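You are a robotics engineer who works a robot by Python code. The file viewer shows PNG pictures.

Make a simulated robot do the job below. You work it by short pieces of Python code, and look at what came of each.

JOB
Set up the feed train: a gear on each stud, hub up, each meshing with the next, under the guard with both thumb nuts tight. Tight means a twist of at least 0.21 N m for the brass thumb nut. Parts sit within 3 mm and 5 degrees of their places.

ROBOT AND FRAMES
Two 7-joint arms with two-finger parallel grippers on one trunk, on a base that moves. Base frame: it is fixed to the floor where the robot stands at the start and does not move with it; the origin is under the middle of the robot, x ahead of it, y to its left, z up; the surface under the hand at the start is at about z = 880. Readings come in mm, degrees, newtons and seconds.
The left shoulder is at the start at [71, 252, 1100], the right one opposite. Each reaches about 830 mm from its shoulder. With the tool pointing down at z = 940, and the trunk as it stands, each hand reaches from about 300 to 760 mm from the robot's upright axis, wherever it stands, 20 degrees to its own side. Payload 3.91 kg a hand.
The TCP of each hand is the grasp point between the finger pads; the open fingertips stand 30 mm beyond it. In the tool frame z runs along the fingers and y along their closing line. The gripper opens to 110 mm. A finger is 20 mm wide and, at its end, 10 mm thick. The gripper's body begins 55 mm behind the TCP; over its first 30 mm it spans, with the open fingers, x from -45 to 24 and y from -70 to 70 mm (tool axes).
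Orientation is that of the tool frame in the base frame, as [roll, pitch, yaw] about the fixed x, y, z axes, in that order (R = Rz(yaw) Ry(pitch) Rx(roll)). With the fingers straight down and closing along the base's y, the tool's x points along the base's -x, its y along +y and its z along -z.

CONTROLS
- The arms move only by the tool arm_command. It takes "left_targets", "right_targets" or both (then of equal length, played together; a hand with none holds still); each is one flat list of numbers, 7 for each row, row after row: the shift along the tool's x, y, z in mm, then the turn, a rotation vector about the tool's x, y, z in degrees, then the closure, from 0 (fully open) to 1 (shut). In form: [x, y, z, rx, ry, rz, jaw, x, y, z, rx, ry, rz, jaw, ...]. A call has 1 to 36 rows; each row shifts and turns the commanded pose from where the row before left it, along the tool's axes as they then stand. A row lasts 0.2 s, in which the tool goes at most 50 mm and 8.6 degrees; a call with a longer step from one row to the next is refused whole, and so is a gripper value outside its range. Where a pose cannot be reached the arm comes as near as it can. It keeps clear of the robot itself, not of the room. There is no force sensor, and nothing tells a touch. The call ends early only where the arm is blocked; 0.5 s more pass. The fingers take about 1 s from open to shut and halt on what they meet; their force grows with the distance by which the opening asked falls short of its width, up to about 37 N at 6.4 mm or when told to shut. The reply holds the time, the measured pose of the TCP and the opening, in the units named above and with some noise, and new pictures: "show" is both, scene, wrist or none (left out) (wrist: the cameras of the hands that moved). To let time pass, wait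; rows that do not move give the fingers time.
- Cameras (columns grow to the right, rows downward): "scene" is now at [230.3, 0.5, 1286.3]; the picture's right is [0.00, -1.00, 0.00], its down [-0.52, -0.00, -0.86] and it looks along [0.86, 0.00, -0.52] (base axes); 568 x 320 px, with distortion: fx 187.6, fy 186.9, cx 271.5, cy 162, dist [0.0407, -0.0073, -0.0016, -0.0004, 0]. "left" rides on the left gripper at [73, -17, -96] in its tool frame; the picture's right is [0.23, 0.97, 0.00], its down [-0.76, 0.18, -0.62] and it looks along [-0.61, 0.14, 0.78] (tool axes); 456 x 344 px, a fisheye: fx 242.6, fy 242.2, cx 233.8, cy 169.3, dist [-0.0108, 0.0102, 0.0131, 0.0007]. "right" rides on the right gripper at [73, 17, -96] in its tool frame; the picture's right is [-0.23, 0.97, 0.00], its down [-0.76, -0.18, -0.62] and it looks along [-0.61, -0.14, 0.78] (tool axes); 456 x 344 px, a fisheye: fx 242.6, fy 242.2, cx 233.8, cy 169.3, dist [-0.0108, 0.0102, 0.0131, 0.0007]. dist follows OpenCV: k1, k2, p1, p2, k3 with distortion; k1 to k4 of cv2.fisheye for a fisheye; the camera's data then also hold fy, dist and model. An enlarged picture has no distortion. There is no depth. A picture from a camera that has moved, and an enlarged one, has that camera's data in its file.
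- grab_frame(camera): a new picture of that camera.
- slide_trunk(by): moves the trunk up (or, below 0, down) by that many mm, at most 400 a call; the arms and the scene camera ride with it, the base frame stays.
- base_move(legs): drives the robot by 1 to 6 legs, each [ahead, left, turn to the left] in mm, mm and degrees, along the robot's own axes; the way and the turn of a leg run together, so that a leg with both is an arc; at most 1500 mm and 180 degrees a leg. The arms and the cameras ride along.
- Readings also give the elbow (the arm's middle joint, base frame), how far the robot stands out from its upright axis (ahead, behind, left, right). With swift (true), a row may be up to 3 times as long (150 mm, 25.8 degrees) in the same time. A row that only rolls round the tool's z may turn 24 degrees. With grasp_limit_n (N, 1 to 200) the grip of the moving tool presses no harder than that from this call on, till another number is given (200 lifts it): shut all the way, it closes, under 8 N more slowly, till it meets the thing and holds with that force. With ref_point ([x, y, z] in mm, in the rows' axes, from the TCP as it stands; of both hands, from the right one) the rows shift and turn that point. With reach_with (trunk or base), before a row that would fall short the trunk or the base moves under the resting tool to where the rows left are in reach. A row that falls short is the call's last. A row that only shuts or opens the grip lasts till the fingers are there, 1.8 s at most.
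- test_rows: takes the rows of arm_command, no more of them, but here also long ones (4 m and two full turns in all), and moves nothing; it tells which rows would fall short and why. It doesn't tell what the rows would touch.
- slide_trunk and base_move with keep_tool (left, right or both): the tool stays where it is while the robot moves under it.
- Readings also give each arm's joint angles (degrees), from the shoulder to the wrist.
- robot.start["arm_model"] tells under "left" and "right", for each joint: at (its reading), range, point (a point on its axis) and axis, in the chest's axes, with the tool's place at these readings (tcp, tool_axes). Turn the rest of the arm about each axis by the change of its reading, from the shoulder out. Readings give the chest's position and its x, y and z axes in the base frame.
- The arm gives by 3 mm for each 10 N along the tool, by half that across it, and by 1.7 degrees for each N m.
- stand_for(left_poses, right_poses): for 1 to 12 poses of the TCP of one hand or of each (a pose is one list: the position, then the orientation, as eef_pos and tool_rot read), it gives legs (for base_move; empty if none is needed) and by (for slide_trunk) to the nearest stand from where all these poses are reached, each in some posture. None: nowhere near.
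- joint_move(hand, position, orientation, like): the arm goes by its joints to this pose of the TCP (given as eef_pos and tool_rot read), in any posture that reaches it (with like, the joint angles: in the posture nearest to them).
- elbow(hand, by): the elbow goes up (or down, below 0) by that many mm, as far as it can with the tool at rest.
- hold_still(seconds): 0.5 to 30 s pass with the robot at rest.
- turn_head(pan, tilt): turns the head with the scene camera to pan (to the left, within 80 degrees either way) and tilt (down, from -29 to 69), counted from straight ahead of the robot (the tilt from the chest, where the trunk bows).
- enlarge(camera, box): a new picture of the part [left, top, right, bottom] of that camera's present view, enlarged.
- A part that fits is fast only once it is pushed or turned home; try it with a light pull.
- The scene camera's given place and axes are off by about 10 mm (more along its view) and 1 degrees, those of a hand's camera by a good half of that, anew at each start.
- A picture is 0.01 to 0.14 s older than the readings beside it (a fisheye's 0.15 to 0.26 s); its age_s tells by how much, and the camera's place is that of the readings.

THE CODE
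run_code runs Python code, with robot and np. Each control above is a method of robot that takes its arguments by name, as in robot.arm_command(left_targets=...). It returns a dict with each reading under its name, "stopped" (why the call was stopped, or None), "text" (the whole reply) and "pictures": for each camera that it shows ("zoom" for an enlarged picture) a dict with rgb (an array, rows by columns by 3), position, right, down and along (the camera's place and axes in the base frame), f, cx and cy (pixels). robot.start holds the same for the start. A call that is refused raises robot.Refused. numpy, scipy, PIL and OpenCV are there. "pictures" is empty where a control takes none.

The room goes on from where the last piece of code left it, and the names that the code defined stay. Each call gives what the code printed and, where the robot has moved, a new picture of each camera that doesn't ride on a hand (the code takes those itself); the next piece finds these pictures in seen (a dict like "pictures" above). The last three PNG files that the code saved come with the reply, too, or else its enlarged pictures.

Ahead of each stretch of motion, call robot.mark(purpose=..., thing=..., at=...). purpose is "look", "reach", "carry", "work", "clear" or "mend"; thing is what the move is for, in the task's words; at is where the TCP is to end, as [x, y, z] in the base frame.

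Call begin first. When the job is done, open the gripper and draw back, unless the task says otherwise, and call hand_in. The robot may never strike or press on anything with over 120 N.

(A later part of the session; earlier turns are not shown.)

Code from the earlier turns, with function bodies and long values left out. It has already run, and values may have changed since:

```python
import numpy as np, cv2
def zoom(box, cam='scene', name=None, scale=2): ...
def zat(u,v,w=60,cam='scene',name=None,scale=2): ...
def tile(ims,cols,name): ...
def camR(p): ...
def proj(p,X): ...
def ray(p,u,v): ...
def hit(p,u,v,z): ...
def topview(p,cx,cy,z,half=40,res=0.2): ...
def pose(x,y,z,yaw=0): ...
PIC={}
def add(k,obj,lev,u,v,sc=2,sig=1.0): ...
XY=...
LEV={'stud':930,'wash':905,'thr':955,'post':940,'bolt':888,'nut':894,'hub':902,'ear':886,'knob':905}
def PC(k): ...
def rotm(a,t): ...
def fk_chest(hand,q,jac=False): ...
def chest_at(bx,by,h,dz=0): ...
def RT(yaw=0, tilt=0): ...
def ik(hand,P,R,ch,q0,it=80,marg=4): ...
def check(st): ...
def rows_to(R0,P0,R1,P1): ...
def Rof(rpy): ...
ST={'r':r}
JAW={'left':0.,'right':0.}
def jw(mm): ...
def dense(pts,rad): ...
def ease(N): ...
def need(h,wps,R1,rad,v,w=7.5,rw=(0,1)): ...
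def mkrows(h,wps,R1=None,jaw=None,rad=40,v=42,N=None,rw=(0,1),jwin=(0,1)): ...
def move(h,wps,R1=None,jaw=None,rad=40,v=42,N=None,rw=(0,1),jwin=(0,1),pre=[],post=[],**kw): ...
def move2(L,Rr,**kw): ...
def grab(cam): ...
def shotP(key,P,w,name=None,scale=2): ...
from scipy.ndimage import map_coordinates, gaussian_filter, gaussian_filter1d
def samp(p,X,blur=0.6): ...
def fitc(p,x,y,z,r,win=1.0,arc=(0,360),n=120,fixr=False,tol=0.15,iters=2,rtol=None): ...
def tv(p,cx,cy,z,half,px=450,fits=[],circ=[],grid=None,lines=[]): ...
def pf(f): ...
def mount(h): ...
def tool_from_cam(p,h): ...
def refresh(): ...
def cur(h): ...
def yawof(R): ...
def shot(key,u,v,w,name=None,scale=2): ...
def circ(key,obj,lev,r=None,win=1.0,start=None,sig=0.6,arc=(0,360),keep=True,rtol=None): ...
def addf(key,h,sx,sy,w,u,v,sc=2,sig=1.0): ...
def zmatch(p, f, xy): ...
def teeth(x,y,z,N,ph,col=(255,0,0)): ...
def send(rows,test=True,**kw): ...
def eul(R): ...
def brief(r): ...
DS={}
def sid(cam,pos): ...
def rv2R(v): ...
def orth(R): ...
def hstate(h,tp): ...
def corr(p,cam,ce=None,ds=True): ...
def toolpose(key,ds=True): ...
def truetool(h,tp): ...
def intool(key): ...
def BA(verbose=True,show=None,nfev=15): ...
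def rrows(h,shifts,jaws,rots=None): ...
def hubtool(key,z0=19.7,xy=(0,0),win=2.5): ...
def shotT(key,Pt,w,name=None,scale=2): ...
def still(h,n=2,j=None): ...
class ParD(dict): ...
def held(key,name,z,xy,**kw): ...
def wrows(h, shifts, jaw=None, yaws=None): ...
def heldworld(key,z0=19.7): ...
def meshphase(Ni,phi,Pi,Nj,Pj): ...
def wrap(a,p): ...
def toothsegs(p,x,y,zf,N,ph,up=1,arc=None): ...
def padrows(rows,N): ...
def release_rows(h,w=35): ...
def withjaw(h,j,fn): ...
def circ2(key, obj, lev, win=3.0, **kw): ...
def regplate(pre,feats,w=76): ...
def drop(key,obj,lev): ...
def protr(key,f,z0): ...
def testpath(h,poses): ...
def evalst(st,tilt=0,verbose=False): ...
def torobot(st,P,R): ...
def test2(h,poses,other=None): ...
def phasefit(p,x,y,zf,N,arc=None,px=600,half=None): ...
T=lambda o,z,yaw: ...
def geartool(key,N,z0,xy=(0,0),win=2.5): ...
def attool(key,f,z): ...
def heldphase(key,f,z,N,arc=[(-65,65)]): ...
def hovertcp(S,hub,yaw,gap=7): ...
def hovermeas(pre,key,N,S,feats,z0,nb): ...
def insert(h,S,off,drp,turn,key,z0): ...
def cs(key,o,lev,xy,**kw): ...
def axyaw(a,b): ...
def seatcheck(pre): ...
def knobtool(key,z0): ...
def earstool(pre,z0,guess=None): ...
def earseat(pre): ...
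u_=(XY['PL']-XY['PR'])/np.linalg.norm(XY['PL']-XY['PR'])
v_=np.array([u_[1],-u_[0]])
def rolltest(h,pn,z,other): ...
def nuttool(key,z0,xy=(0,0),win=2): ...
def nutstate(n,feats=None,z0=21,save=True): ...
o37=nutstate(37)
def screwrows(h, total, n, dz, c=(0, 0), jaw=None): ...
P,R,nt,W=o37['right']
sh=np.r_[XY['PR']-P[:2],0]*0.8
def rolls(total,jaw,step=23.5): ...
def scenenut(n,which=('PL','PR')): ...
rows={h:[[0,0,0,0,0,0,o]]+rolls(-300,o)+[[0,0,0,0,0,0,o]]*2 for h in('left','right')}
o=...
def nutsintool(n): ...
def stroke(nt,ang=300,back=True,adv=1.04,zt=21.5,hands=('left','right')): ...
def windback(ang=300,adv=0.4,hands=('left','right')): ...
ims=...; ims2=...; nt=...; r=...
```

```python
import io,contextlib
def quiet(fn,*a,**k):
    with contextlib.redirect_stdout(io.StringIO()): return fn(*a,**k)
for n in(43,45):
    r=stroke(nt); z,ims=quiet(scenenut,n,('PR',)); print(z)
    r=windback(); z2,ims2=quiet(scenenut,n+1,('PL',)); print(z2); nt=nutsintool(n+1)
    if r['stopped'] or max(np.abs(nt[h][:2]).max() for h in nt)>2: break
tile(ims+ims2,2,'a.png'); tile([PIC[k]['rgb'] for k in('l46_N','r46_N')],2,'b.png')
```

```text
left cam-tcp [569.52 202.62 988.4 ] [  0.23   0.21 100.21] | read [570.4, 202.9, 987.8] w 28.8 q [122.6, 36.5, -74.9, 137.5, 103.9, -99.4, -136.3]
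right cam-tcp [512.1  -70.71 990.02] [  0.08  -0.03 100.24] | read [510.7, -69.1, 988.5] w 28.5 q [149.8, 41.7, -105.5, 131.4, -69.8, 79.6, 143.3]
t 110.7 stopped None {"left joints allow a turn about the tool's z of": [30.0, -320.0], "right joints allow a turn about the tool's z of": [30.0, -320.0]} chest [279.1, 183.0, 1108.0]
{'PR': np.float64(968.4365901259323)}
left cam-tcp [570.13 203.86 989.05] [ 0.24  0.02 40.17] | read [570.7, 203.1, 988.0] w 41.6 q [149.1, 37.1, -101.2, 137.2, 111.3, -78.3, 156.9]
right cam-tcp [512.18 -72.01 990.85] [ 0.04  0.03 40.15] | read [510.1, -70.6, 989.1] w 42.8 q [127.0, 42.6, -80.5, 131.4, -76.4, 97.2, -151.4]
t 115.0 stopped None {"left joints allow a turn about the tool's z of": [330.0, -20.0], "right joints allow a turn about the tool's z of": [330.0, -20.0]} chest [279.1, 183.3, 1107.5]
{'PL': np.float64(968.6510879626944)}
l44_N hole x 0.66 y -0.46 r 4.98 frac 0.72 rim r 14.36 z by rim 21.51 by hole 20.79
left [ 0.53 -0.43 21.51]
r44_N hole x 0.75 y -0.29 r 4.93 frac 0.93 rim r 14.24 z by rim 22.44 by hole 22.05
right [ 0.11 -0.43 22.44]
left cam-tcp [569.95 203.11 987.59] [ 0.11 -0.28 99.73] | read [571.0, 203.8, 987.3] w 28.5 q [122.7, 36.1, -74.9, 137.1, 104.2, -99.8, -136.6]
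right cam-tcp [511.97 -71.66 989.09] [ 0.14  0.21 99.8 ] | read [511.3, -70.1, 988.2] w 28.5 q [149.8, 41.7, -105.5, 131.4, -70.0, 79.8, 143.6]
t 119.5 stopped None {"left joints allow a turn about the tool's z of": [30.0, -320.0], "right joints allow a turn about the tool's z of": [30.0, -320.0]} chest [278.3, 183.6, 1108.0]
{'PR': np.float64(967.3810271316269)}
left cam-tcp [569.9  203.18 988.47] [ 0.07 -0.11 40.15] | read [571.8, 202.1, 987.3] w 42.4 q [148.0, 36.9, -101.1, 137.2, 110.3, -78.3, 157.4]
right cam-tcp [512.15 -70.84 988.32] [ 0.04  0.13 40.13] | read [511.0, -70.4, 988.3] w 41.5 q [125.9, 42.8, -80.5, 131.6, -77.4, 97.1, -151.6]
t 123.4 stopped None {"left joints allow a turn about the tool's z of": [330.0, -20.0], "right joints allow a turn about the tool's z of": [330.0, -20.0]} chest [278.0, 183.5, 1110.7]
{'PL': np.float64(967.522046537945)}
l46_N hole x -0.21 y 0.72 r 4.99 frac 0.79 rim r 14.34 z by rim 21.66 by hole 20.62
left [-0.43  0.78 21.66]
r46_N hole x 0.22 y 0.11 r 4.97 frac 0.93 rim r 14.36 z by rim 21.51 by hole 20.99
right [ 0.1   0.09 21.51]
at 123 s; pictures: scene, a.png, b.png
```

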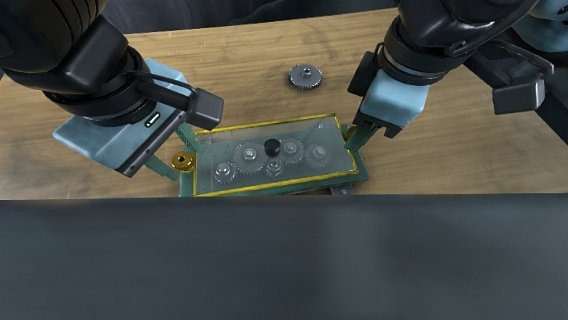

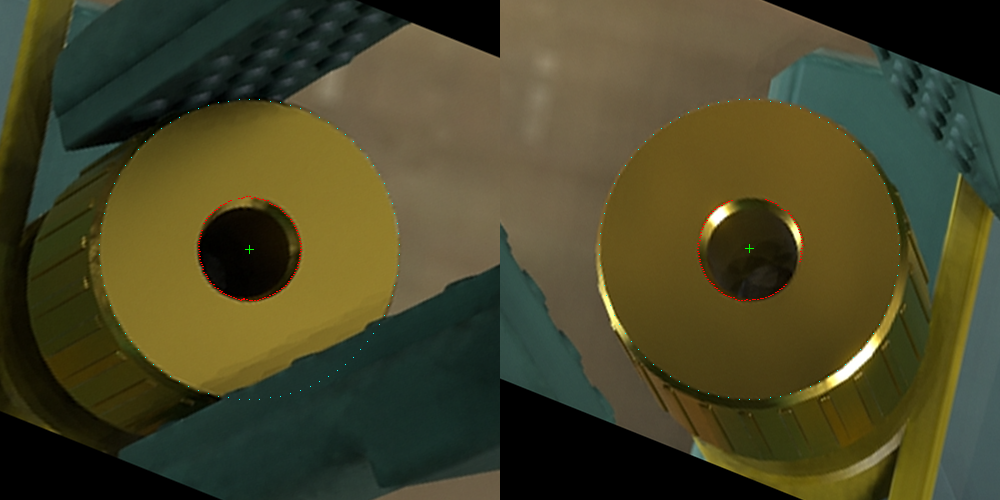

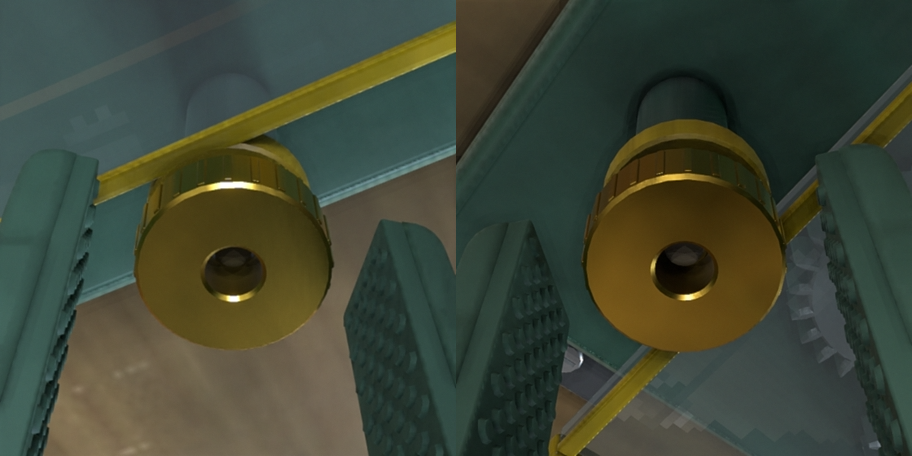

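```python
def ribs(key,c=None):
    if c is None:
        f,z=quiet(nuttool,key,21.5); c=attool(key,f,z)
    q=intool(key); vd=np.degrees(np.arctan2(q['position'][1]-c[1],q['position'][0]-c[0]))
    a=np.arange(-55,55,0.1)+round(vd); zz=np.linspace(2,7.5,24)
    X=np.dstack([c[0]+15.1*np.cos(np.radians(a))[None]+0*zz[:,None],c[1]+15.1*np.sin(np.radians(a))[None]+0*zz[:,None],c[2]+zz[:,None]+0*a[None]])
    I=samp(q,X,0.4); g=np.log(I.mean(2)+8).mean(0); d=gaussian_filter1d(g,12)-gaussian_filter1d(g,2); d=np.maximum(d,0)
    best=max(((abs((d*np.exp(1j*n*np.radians(a))).sum()),n) for n in range(16,40)))
    F=(d*np.exp(1j*NR*np.radians(a))).sum(); ph=np.degrees(np.angle(F))/NR
    im=np.uint8(np.clip(cv2.resize(I,(1100,100))*2,0,255))
    for k in range(-8,9):
        x=int((ph+k*360/NR-a[0])*10)
        if 0<=x<1100: im[:12,max(0,x-1):x+1]=(255,0,0)
    return ph,im,best[1],c
NR=24
def ribcheck(n,hands=('left','right')):
    out={};ims=[]
    for h in hands:
        k='%s%d_R'%(h[0],n); shotT(k,[0,0,26],76); ph,im,nb,c=ribs(k); out[h]=ph; ims.append(im); print(h,'rib phase %.2f'%ph,'best n',nb,'nut',c,'yaw %.2f'%yawof(cur(h)[1]),'w',ST['r'][h+'_width'])
    return out,ims
r=send({h:[[nt[h][0],nt[h][1],nt[h][2]-21.5,0,0,0,jw(36)],[0,0,0,0,0,0,1.0],[0,0,0.5,0,0,0,1.0],[0,0,0,0,0,0,1.0]] for h in nt})
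R0,im0=ribcheck(47)
r=send({h:rolls(150,1.0)+still(h) for h in nt})
R1,im1=ribcheck(48)
tile(im0+im1,1,'a.png')
```

```text
left cam-tcp [569.66 202.42 987.88] [-0.05  0.08 40.17] | read [571.6, 202.6, 987.3] w 28.7 q [147.9, 37.0, -101.0, 137.4, 110.2, -78.3, 157.4]
right cam-tcp [512.18 -70.96 988.23] [ 0.04  0.12 40.11] | read [511.0, -70.5, 988.2] w 28.8 q [125.9, 42.8, -80.6, 131.6, -77.4, 97.1, -151.6]
t 125.0 stopped None {"left joints allow a turn about the tool's z of": [330.0, -20.0], "right joints allow a turn about the tool's z of": [330.0, -20.0]} chest [277.9, 183.5, 1110.7]
left rib phase -1.99 best n 25 nut [-0.39  0.19 21.55] yaw 40.17 w 28.7
right rib phase 1.60 best n 25 nut [-0.26  0.16 21.4 ] yaw 40.11 w 28.8
left cam-tcp [569.94 202.23 988.68] [   0.06   -0.13 -109.84] | read [571.5, 202.4, 986.8] w 28.7 q [133.0, 37.8, -86.3, 137.4, 105.9, -90.1, 11.3]
right cam-tcp [511.02 -72.09 988.35] [  -0.05    0.05 -110.27] | read [511.4, -69.9, 987.7] w 28.8 q [136.1, 43.2, -91.7, 131.5, -74.7, 89.1, -3.1]
t 127.4 stopped None {"left joints allow a turn about the tool's z of": [180.0, -170.0], "right joints allow a turn about the tool's z of": [180.0, -170.0]} chest [277.9, 183.5, 1110.7]
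left rib phase -2.38 best n 25 nut [-0.27  0.14 21.25] yaw -109.84 w 28.7
right rib phase 0.11 best n 25 nut [-0.12  0.19 21.25] yaw -110.27 w 28.8
at 127 s; pictures: scene, a.png
```

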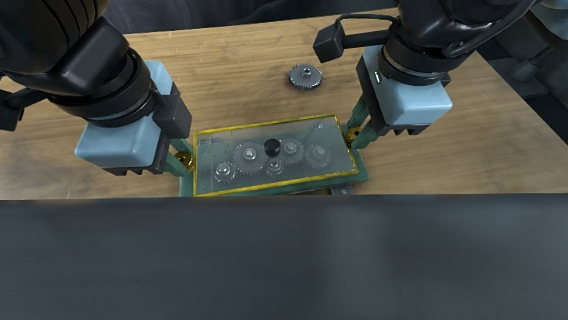

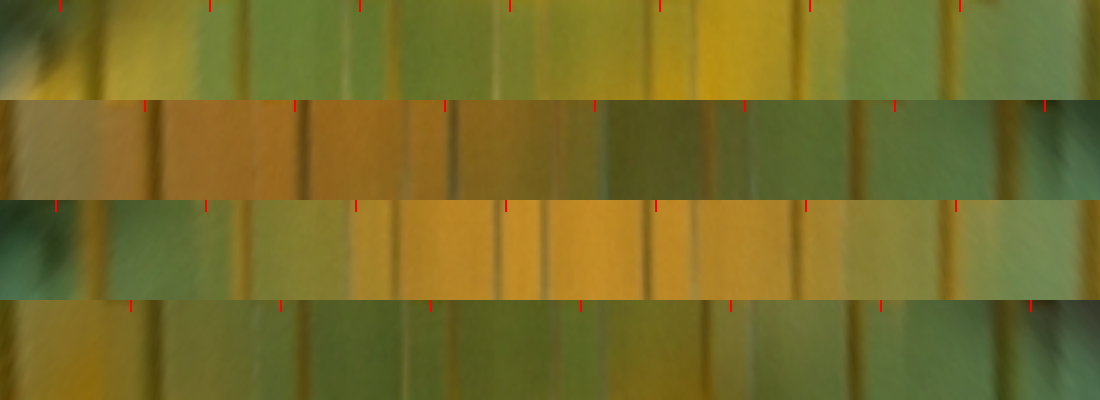

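```python
PROF={}
def ribprof(key,c=None):
    if c is None:
        f,z=quiet(nuttool,key,21.5); c=attool(key,f,z)
    q=intool(key); vd=-14 if key[0]=='l' else 11
    a=np.arange(-55,55,0.1)+vd; zz=np.linspace(2,7.5,24)
    X=np.dstack([c[0]+15.1*np.cos(np.radians(a))[None]+0*zz[:,None],c[1]+15.1*np.sin(np.radians(a))[None]+0*zz[:,None],c[2]+zz[:,None]+0*a[None]])
    I=samp(q,X,0.4); g=np.log(I.mean(2)+8).mean(0); d=np.sqrt(np.abs(gaussian_filter1d(g,10)-gaussian_filter1d(g,2))); d-=d.mean()
    return d,np.uint8(np.clip(cv2.resize(I,(1100,70))*2,0,255)),c
def slip(k0,k1):
    d0,i0,c0=ribprof(k0); d1,i1,c1=ribprof(k1); L=np.arange(-75,76)
    cc=[np.corrcoef(d0[100:1000],d1[100+l:1000+l])[0,1] for l in L]; i=int(np.argmax(cc))
    print(k0,k1,'shift %.1f deg (mod 15) corr %.2f'%(L[i]/10,cc[i]),'nut',c1); return L[i]/10,[i0,i1]
def check(n0,n,hands=('left','right')):
    ims=[];out={}
    for h in hands:
        k='%s%d_R'%(h[0],n); shotT(k,[0,0,26],76); out[h],im=slip('%s%d_R'%(h[0],n0),k); ims+=im
    tile(ims,1,'a.png'); return out
slip('l47_R','l48_R'); slip('r47_R','r48_R')
r=send({h:[[0,0,0.3,0,0,0,1.0]]+rolls(80,1.0,20)+still(h) for h in nt})
check(48,49)
```

```text
l47_R l48_R shift 0.0 deg (mod 15) corr 0.73 nut [-0.27  0.14 21.25]
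r47_R r48_R shift -0.1 deg (mod 15) corr 0.71 nut [-0.12  0.19 21.25]
left cam-tcp [568.22 202.58 985.76] [  0.02  -0.2  169.99] | read [571.4, 202.3, 986.7] w 28.2 q [127.1, 37.2, -79.6, 137.3, 105.0, -95.5, -67.5]
right cam-tcp [512.06 -70.34 986.18] [ -0.04   0.03 169.93] | read [511.5, -70.7, 987.1] w 28.8 q [143.1, 42.8, -98.6, 131.5, -72.4, 84.5, 75.2]
t 129.3 stopped None {"left joints allow a turn about the tool's z of": [100.0, -250.0], "right joints allow a turn about the tool's z of": [100.0, -250.0]} chest [279.1, 183.4, 1108.8]
l48_R l49_R shift 0.1 deg (mod 15) corr 0.62 nut [-0.63  0.23 21.71]
r48_R r49_R shift 0.0 deg (mod 15) corr 0.80 nut [-0.14  0.15 21.4 ]
at 129 s; pictures: scene, a.png
```

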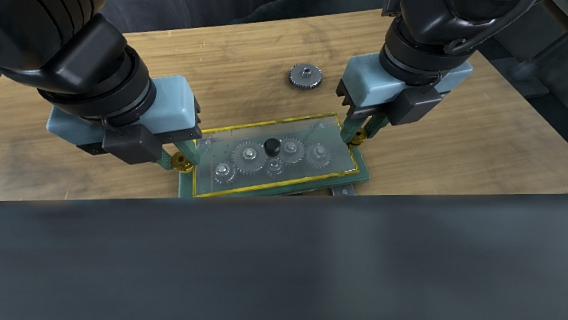

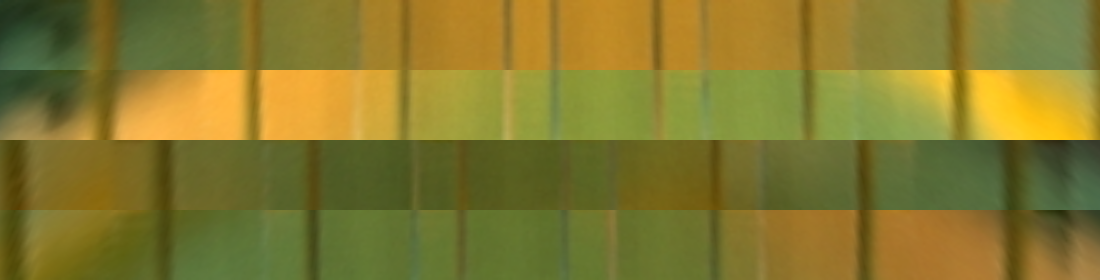

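```python
r=send({h:rolls(70,1.0,20)+still(h) for h in nt})
sl=check(49,50)
z,ims=quiet(scenenut,50,('PR',)); print(z)
```

```text
left cam-tcp [569.46 203.28 987.07] [  0.13  -0.26 100.27] | read [571.0, 203.0, 986.7] w 28.4 q [121.6, 36.2, -74.6, 137.4, 103.5, -100.1, -136.0]
right cam-tcp [512.39 -70.6  988.49] [ -0.05   0.1  100.06] | read [511.1, -70.5, 987.2] w 29.4 q [148.7, 41.9, -105.1, 131.6, -70.8, 79.9, 143.8]
t 131.2 stopped None {"left joints allow a turn about the tool's z of": [30.0, -320.0], "right joints allow a turn about the tool's z of": [30.0, -320.0]} chest [277.3, 183.8, 1109.4]
l49_R l50_R shift 3.1 deg (mod 15) corr 0.67 nut [ 0.35  0.25 22.02]
r49_R r50_R shift -3.0 deg (mod 15) corr 0.84 nut [ 0.21  0.16 21.55]
{'PR': np.float64(966.3355306980063)}
at 131 s; pictures: scene, a.png
```

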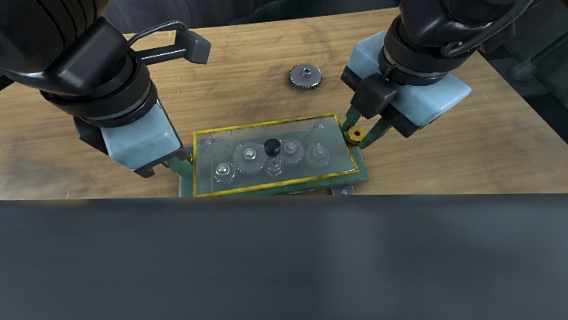

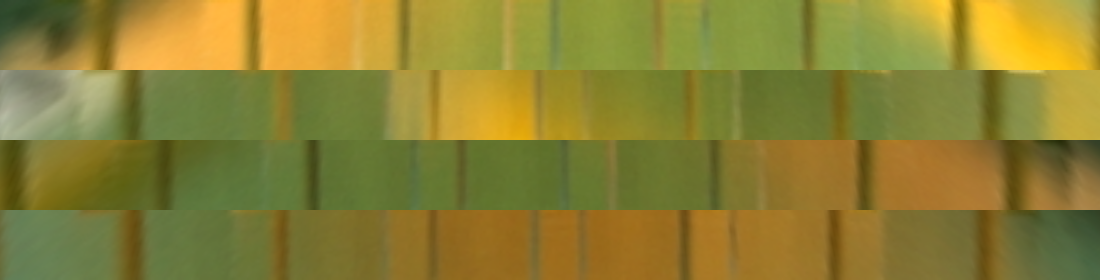

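```python
pl=grab('left'); pr=grab('right'); pL=corr(pl,'left'); pR=corr(pr,'right')
XY['bFL']=hit(pL,333/2,49/2,LEV['bolt'])[:2]; XY['bFR']=hit(pR,(1204-912)/2,195/2,LEV['bolt'])[:2]; print(XY['bFL'],XY['bFR'],XY['bL'],XY['bR'])
FE={'left':{'S1':['stud'],'bFL':['bolt'],'bL':['bolt']},'right':{'S5':['stud'],'D':['hub'],'bFR':['bolt'],'bR':['bolt']}}
for h in FE:
    for o,l in FE[h].items(): shotP('%s50_%s'%(h[0],o),[*XY[o],LEV[l[0]]],60)
tile([tv(PC('%s50_%s'%(h[0],o)),*XY[o],LEV[l[0]],14,400,grid=5) for h in FE for o,l in FE[h].items()],4,'a.png')
```

```text
[636.95 167.92] [588.07 -69.3 ] [493.67 199.38] [443.72 -35.75]
at 131 s; pictures: a.png
```

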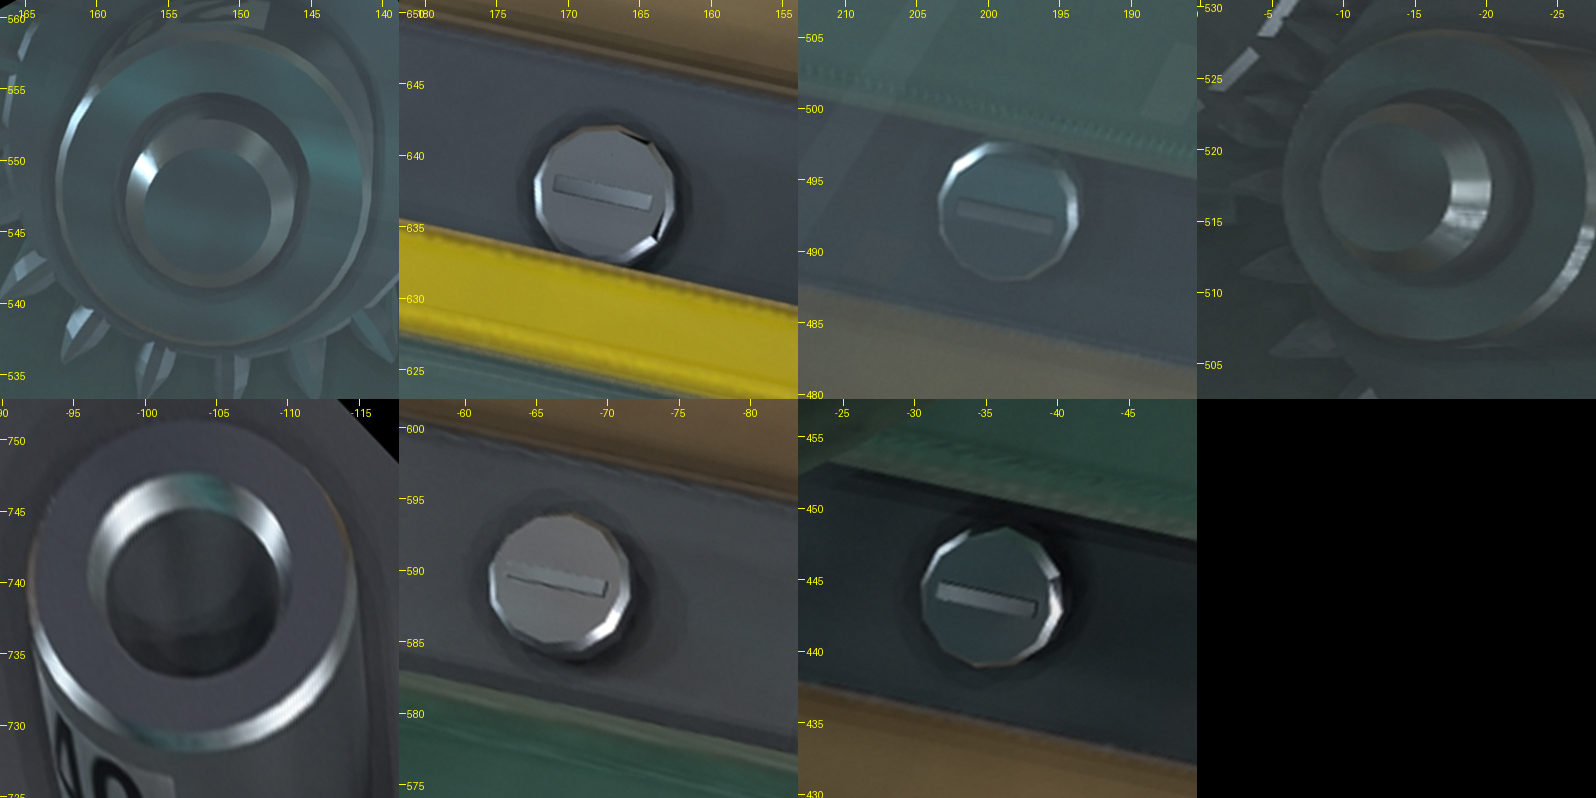

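```python
def snap(n):
    for h in FE:
        for o,l in FE[h].items(): shotP('%s%d_%s'%(h[0],n,o),[*XY[o],LEV[l[0]]],60)
def dyaw(h,n0,n1):
    sh={}
    for o,l in FE[h].items():
        if l[0]!='bolt': continue
        T=[]
        for n in(n0,n1):
            g=np.log(topview(PC('%s%d_%s'%(h[0],n,o)),*XY[o],LEV['bolt'],12,0.05).astype(np.float32).mean(2)+15); T.append(np.float32(np.hypot(gaussian_filter(g,2,order=(0,1)),gaussian_filter(g,2,order=(1,0)))**0.5))
        f=fitc(PC('%s%d_%s'%(h[0],n0,o)),*XY[o],LEV['bolt'],4.7,win=2.5,rtol=0.4); ci=int(240-(f['x']-XY[o][0])/0.05); cj=int(240-(f['y']-XY[o][1])/0.05)
        m=cv2.matchTemplate(T[1],T[0][ci-100:ci+100,cj-100:cj+100],cv2.TM_CCOEFF_NORMED); i,j=np.unravel_index(np.argmax(m),m.shape)
        di=0.5*(m[i-1,j]-m[i+1,j])/(m[i-1,j]-2*m[i,j]+m[i+1,j]); dj=0.5*(m[i,j-1]-m[i,j+1])/(m[i,j-1]-2*m[i,j]+m[i,j+1])
        sh[o]=(np.array([-(i+di-(ci-100)),-(j+dj-(cj-100))])*0.05,m[i,j])
    a,b=list(sh); d=XY[a]-XY[b]; e=sh[a][0]-sh[b][0]; rot=np.degrees((d[0]*e[1]-d[1]*e[0])/(d@d))
    y=[yawof(toolpose('%s%d_%s'%(h[0],n,a))[1]) for n in(n0,n1)]
    cw=-(wrap(y[1]-y[0],360)-rot); print(h,n0,n1,'turned clockwise %.3f'%cw,'(reported %.2f)'%-wrap(y[1]-y[0],360),{k:(v[0].round(2),round(float(v[1]),2)) for k,v in sh.items()}); return cw
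robot.mark(purpose='work',thing='both thumb nuts (final twist)',at=[*XY['PL'],987])
r=send({h:still(h,2)+[[0,0,0,0,0,3,1.0]]*4+still(h,2) for h in nt},grasp_limit_n=32)
snap(51); sl=check(50,51)
for h in FE: dyaw(h,50,51)
```

```text
left cam-tcp [569.54 203.08 987.09] [ 0.07 -0.29 88.63] | read [571.1, 203.4, 986.7] w 28.5 q [120.6, 36.1, -74.6, 137.4, 102.7, -100.3, -147.6]
right cam-tcp [512.06 -71.1  988.1 ] [-0.12 -0.05 88.46] | read [511.1, -71.1, 987.6] w 28.4 q [149.0, 41.8, -106.3, 131.7, -71.0, 79.0, 155.1]
t 133.1 stopped None {"left joints allow a turn about the tool's z of": [20.0, -330.0], "right joints allow a turn about the tool's z of": [20.0, -330.0]} chest [278.9, 184.0, 1111.8]
l50_R l51_R shift 6.9 deg (mod 15) corr 0.57 nut [-0.29  0.24 22.02]
r50_R r51_R shift 3.6 deg (mod 15) corr 0.89 nut [-0.47  0.14 22.17]
left 50 51 turned clockwise 11.579 (reported 11.64) {'bFL': (array([0.05, 0.46]), 0.37), 'bL': (array([0.2 , 0.59]), 0.93)}
right 50 51 turned clockwise 11.434 (reported 11.60) {'bFR': (array([-0.61, -0.34]), 0.93), 'bR': (array([ 0.07, -0.04]), 0.92)}
at 133 s; pictures: scene, a.png
```

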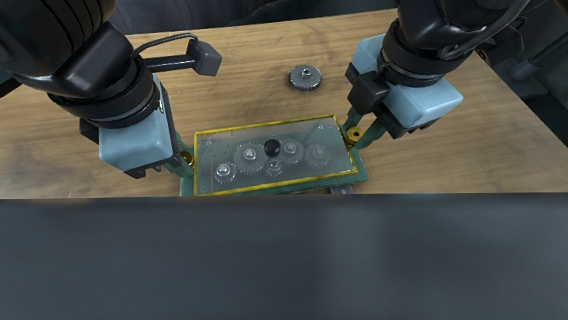

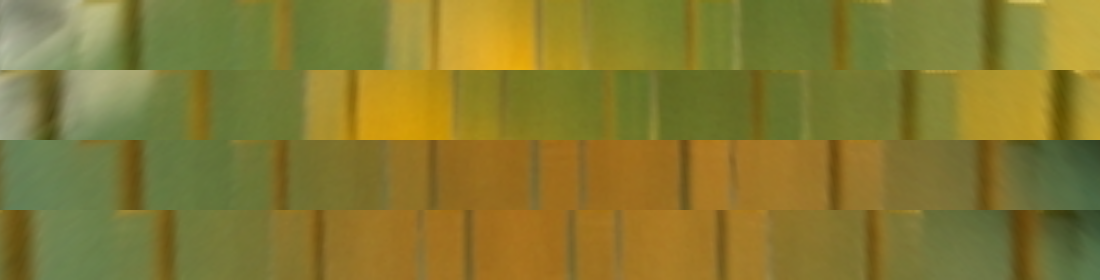

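```python
robot.mark(purpose='clear',thing='both thumb nuts',at=[*XY['PL'],987])
o=jw(48); r=send({h:[[0,0,0,0,0,0,o]]*3 for h in nt})
snap(52); sl=check(51,52)
for h in FE:
    c=dyaw(h,51,52); print(h,'held twist about %.2f N m'%(c/1.7)); dyaw(h,50,52)
tile([tv(PC('%s%d_%s'%(h[0],n,o_)),*XY[o_],LEV['bolt'],12,300) for n in(51,52) for h in FE for o_,l in FE[h].items() if l[0]=='bolt'],4,'b.png')
```

```text
left cam-tcp [569.95 203.24 986.63] [ 0.03 -0.25 88.13] | read [571.0, 203.3, 986.6] w 47.6 q [120.6, 36.1, -74.6, 137.4, 102.7, -100.3, -148.2]
right cam-tcp [512.51 -71.77 988.3 ] [-0.11  0.1  87.84] | read [511.2, -71.2, 987.6] w 48.4 q [149.0, 41.8, -106.3, 131.7, -71.0, 78.9, 155.6]
t 134.7 stopped None {"left joints allow a turn about the tool's z of": [20.0, -330.0], "right joints allow a turn about the tool's z of": [20.0, -330.0]} chest [278.9, 184.1, 1111.8]
l51_R l52_R shift -0.5 deg (mod 15) corr 0.94 nut [-0.25  0.2  21.86]
r51_R r52_R shift -0.7 deg (mod 15) corr 0.96 nut [-0.45  0.16 23.12]
left 51 52 turned clockwise 0.585 (reported 0.51) {'bFL': (array([0.4 , 0.16]), 0.87), 'bL': (array([ 0.7 , -0.11]), 0.96)}
left held twist about 0.34 N m
left 50 52 turned clockwise 12.163 (reported 12.15) {'bFL': (array([0.45, 0.61]), 0.33), 'bL': (array([0.9 , 0.48]), 0.92)}
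right 51 52 turned clockwise 0.746 (reported 0.62) {'bFR': (array([-0.01, -1.  ]), 0.97), 'bR': (array([ 0.6 , -1.49]), 0.97)}
right held twist about 0.44 N m
right 50 52 turned clockwise 12.180 (reported 12.22) {'bFR': (array([-0.62, -1.34]), 0.92), 'bR': (array([ 0.67, -1.53]), 0.9)}
at 135 s; pictures: scene, a.png, b.png
```

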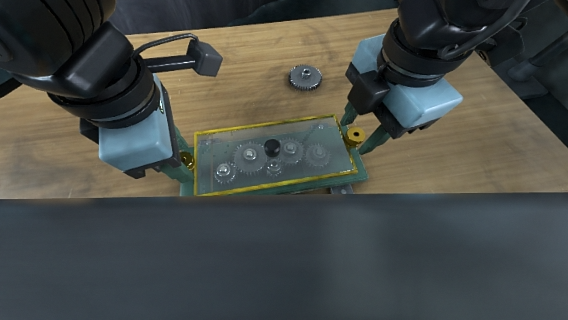

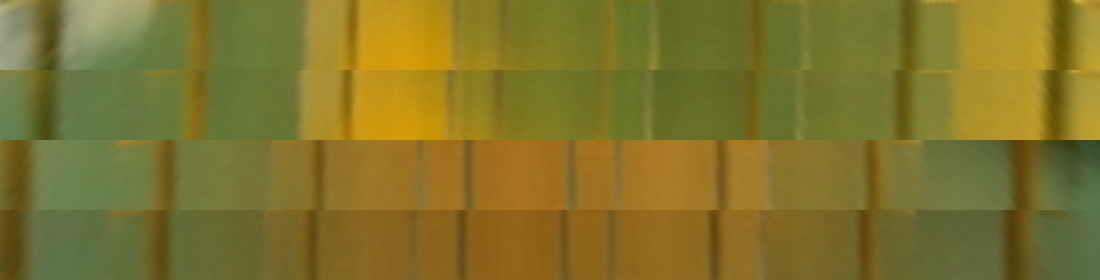

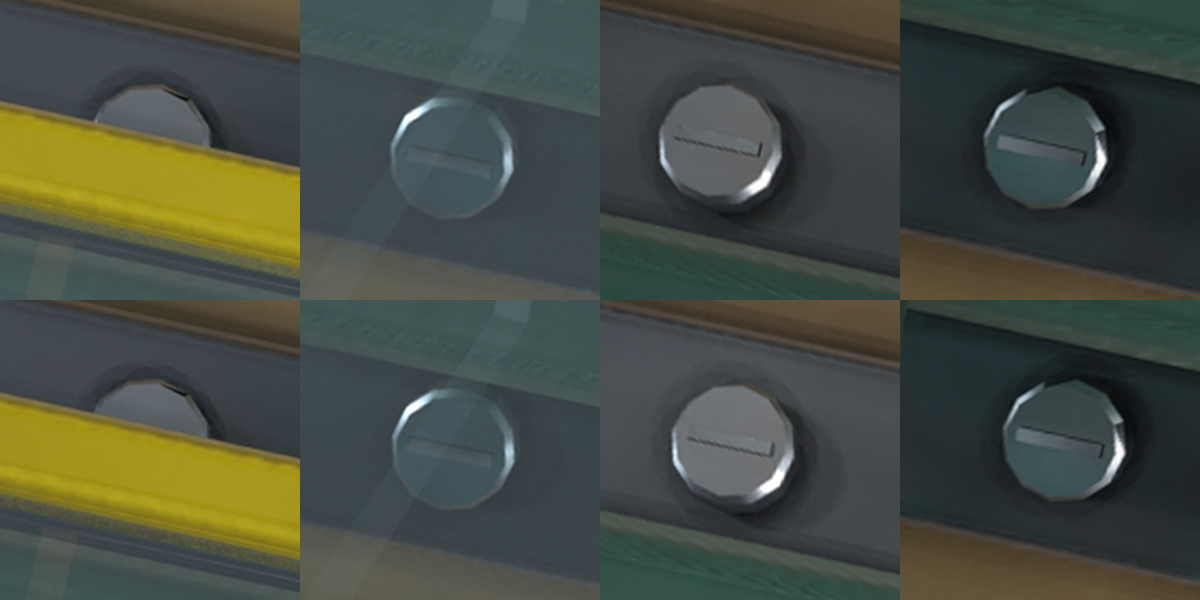

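```python
Pl,Rl=cur('left'); P,R=cur('right')
tl=np.r_[Pl[:2]+70*u_+50*v_,1065]; tr=np.r_[P[:2]-70*u_+50*v_,1065]
robot.mark(purpose='clear',thing='finished feed train',at=list(tl))
r=move2(dict(wps=[[Pl[0],Pl[1],1040],tl],jaw=jw(90),rad=30,jwin=(0.25,1)),dict(wps=[[P[0],P[1],1040],tr],jaw=jw(90),rad=30,jwin=(0.25,1)))
z,ims=quiet(scenenut,53); print(z); seatcheck('s53')
shotP('s53_G',[541,66,940],215,'a.png'); tile([PIC['s53_PL']['rgb'],PIC['s53_PR']['rgb']],2,'b.png')
shotP('s53_D',[*XY['D'],903],55); circ2('s53_D','D','hub',keep=False)
shotP('s53_K',[*XY['K2'],972],55); circ2('s53_K','K2','knob2',keep=False)
shotP('s53_T',[541,66,920],125,'c.png');
```

```text
left cam-tcp [ 634.74  263.02 1065.45] [ 0.08  0.06 88.14] | read [635.0, 261.2, 1064.7] w 89.7 q [126.5, 49.1, -65.1, 129.2, 113.5, -109.7, -165.6]
right cam-tcp [ 546.8  -150.64 1065.91] [-0.02  0.23 87.97] | read [545.0, -150.9, 1065.4] w 89.8 q [153.3, 48.6, -101.7, 116.5, -64.5, 92.9, 136.9]
t 136.1 stopped None {"left joints allow a turn about the tool's z of": [10.0, -350.0], "right joints allow a turn about the tool's z of": [40.0, -310.0]} chest [278.7, 182.7, 1108.9]
{'PL': np.float64(966.5712525236975), 'PR': np.float64(966.3636686392301)}
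S1 20 hub top 3.9 below stud top 10.92 0.05
S2 32 hub top 4.0 below stud top 10.93 0.14
S3 16 hub top 5.2 below stud top 11.5 0.05
S4 28 hub top 4.1 below stud top 10.94 0.06
S5 24 hub top 3.9 below stud top 10.91 0.14
s53_D D hub x 739.17 y -103.65 r 7.10 frac 0.84 d [0.25 0.13]
s53_K K2 knob2 x 540.92 y 66.12 r 9.96 frac 0.98 d [ 0.03 -0.06]
at 136 s; pictures: scene, a.png, b.png, c.png
```

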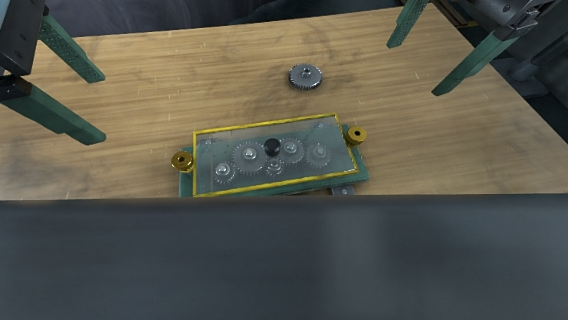

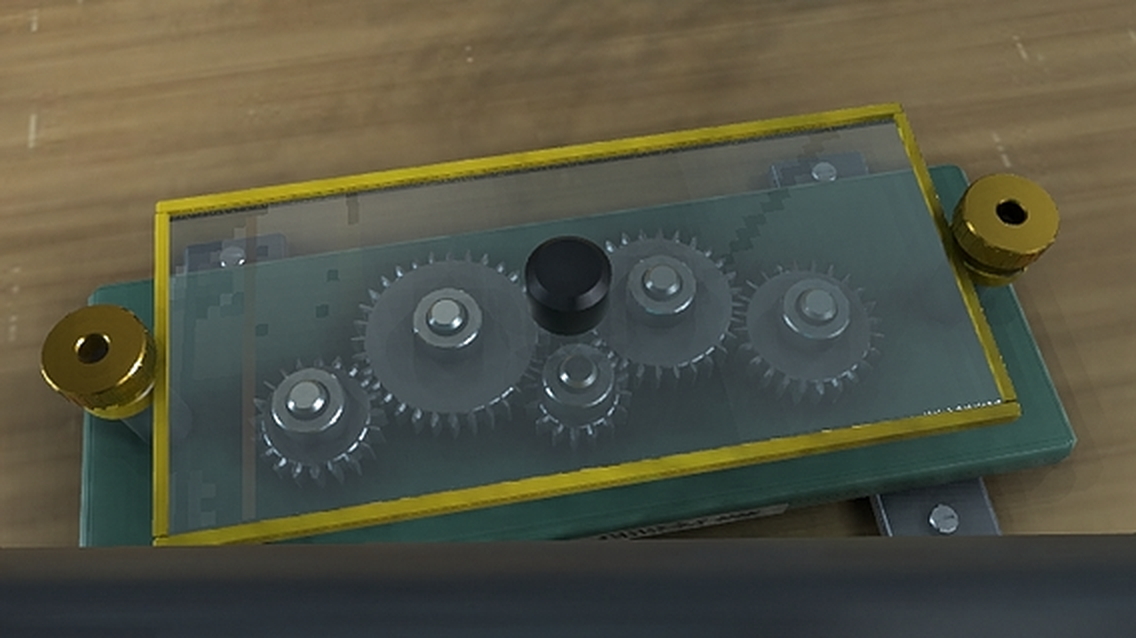

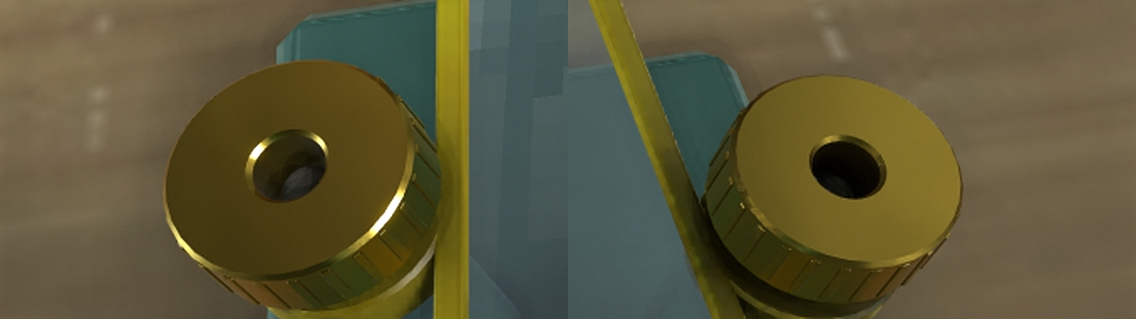

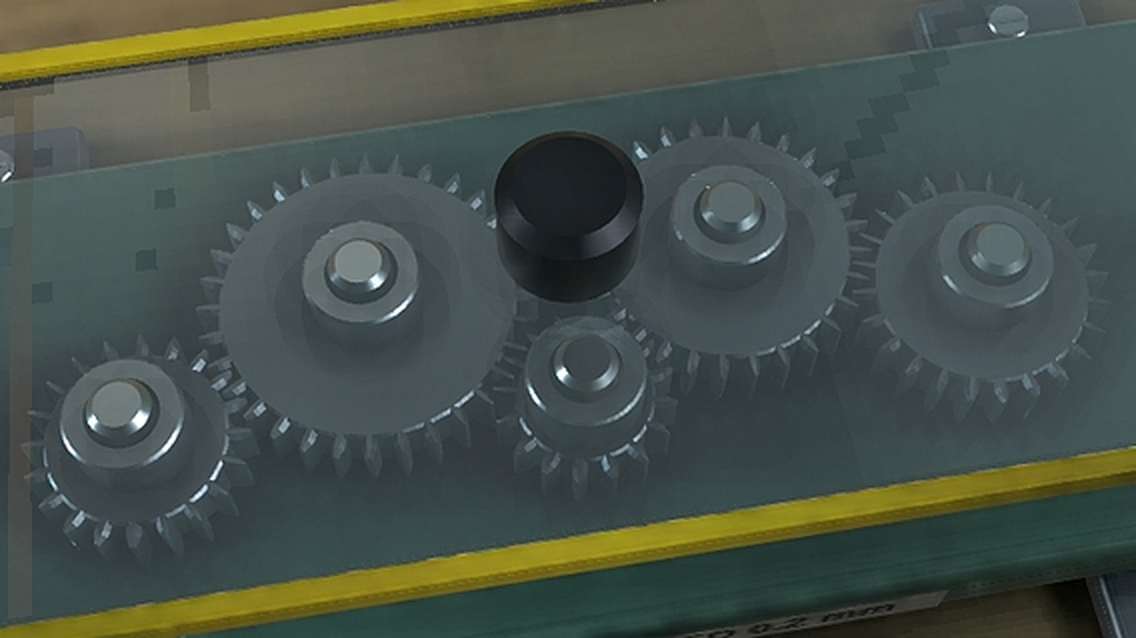

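Request:
hand_in()

```text
Handed in.
```

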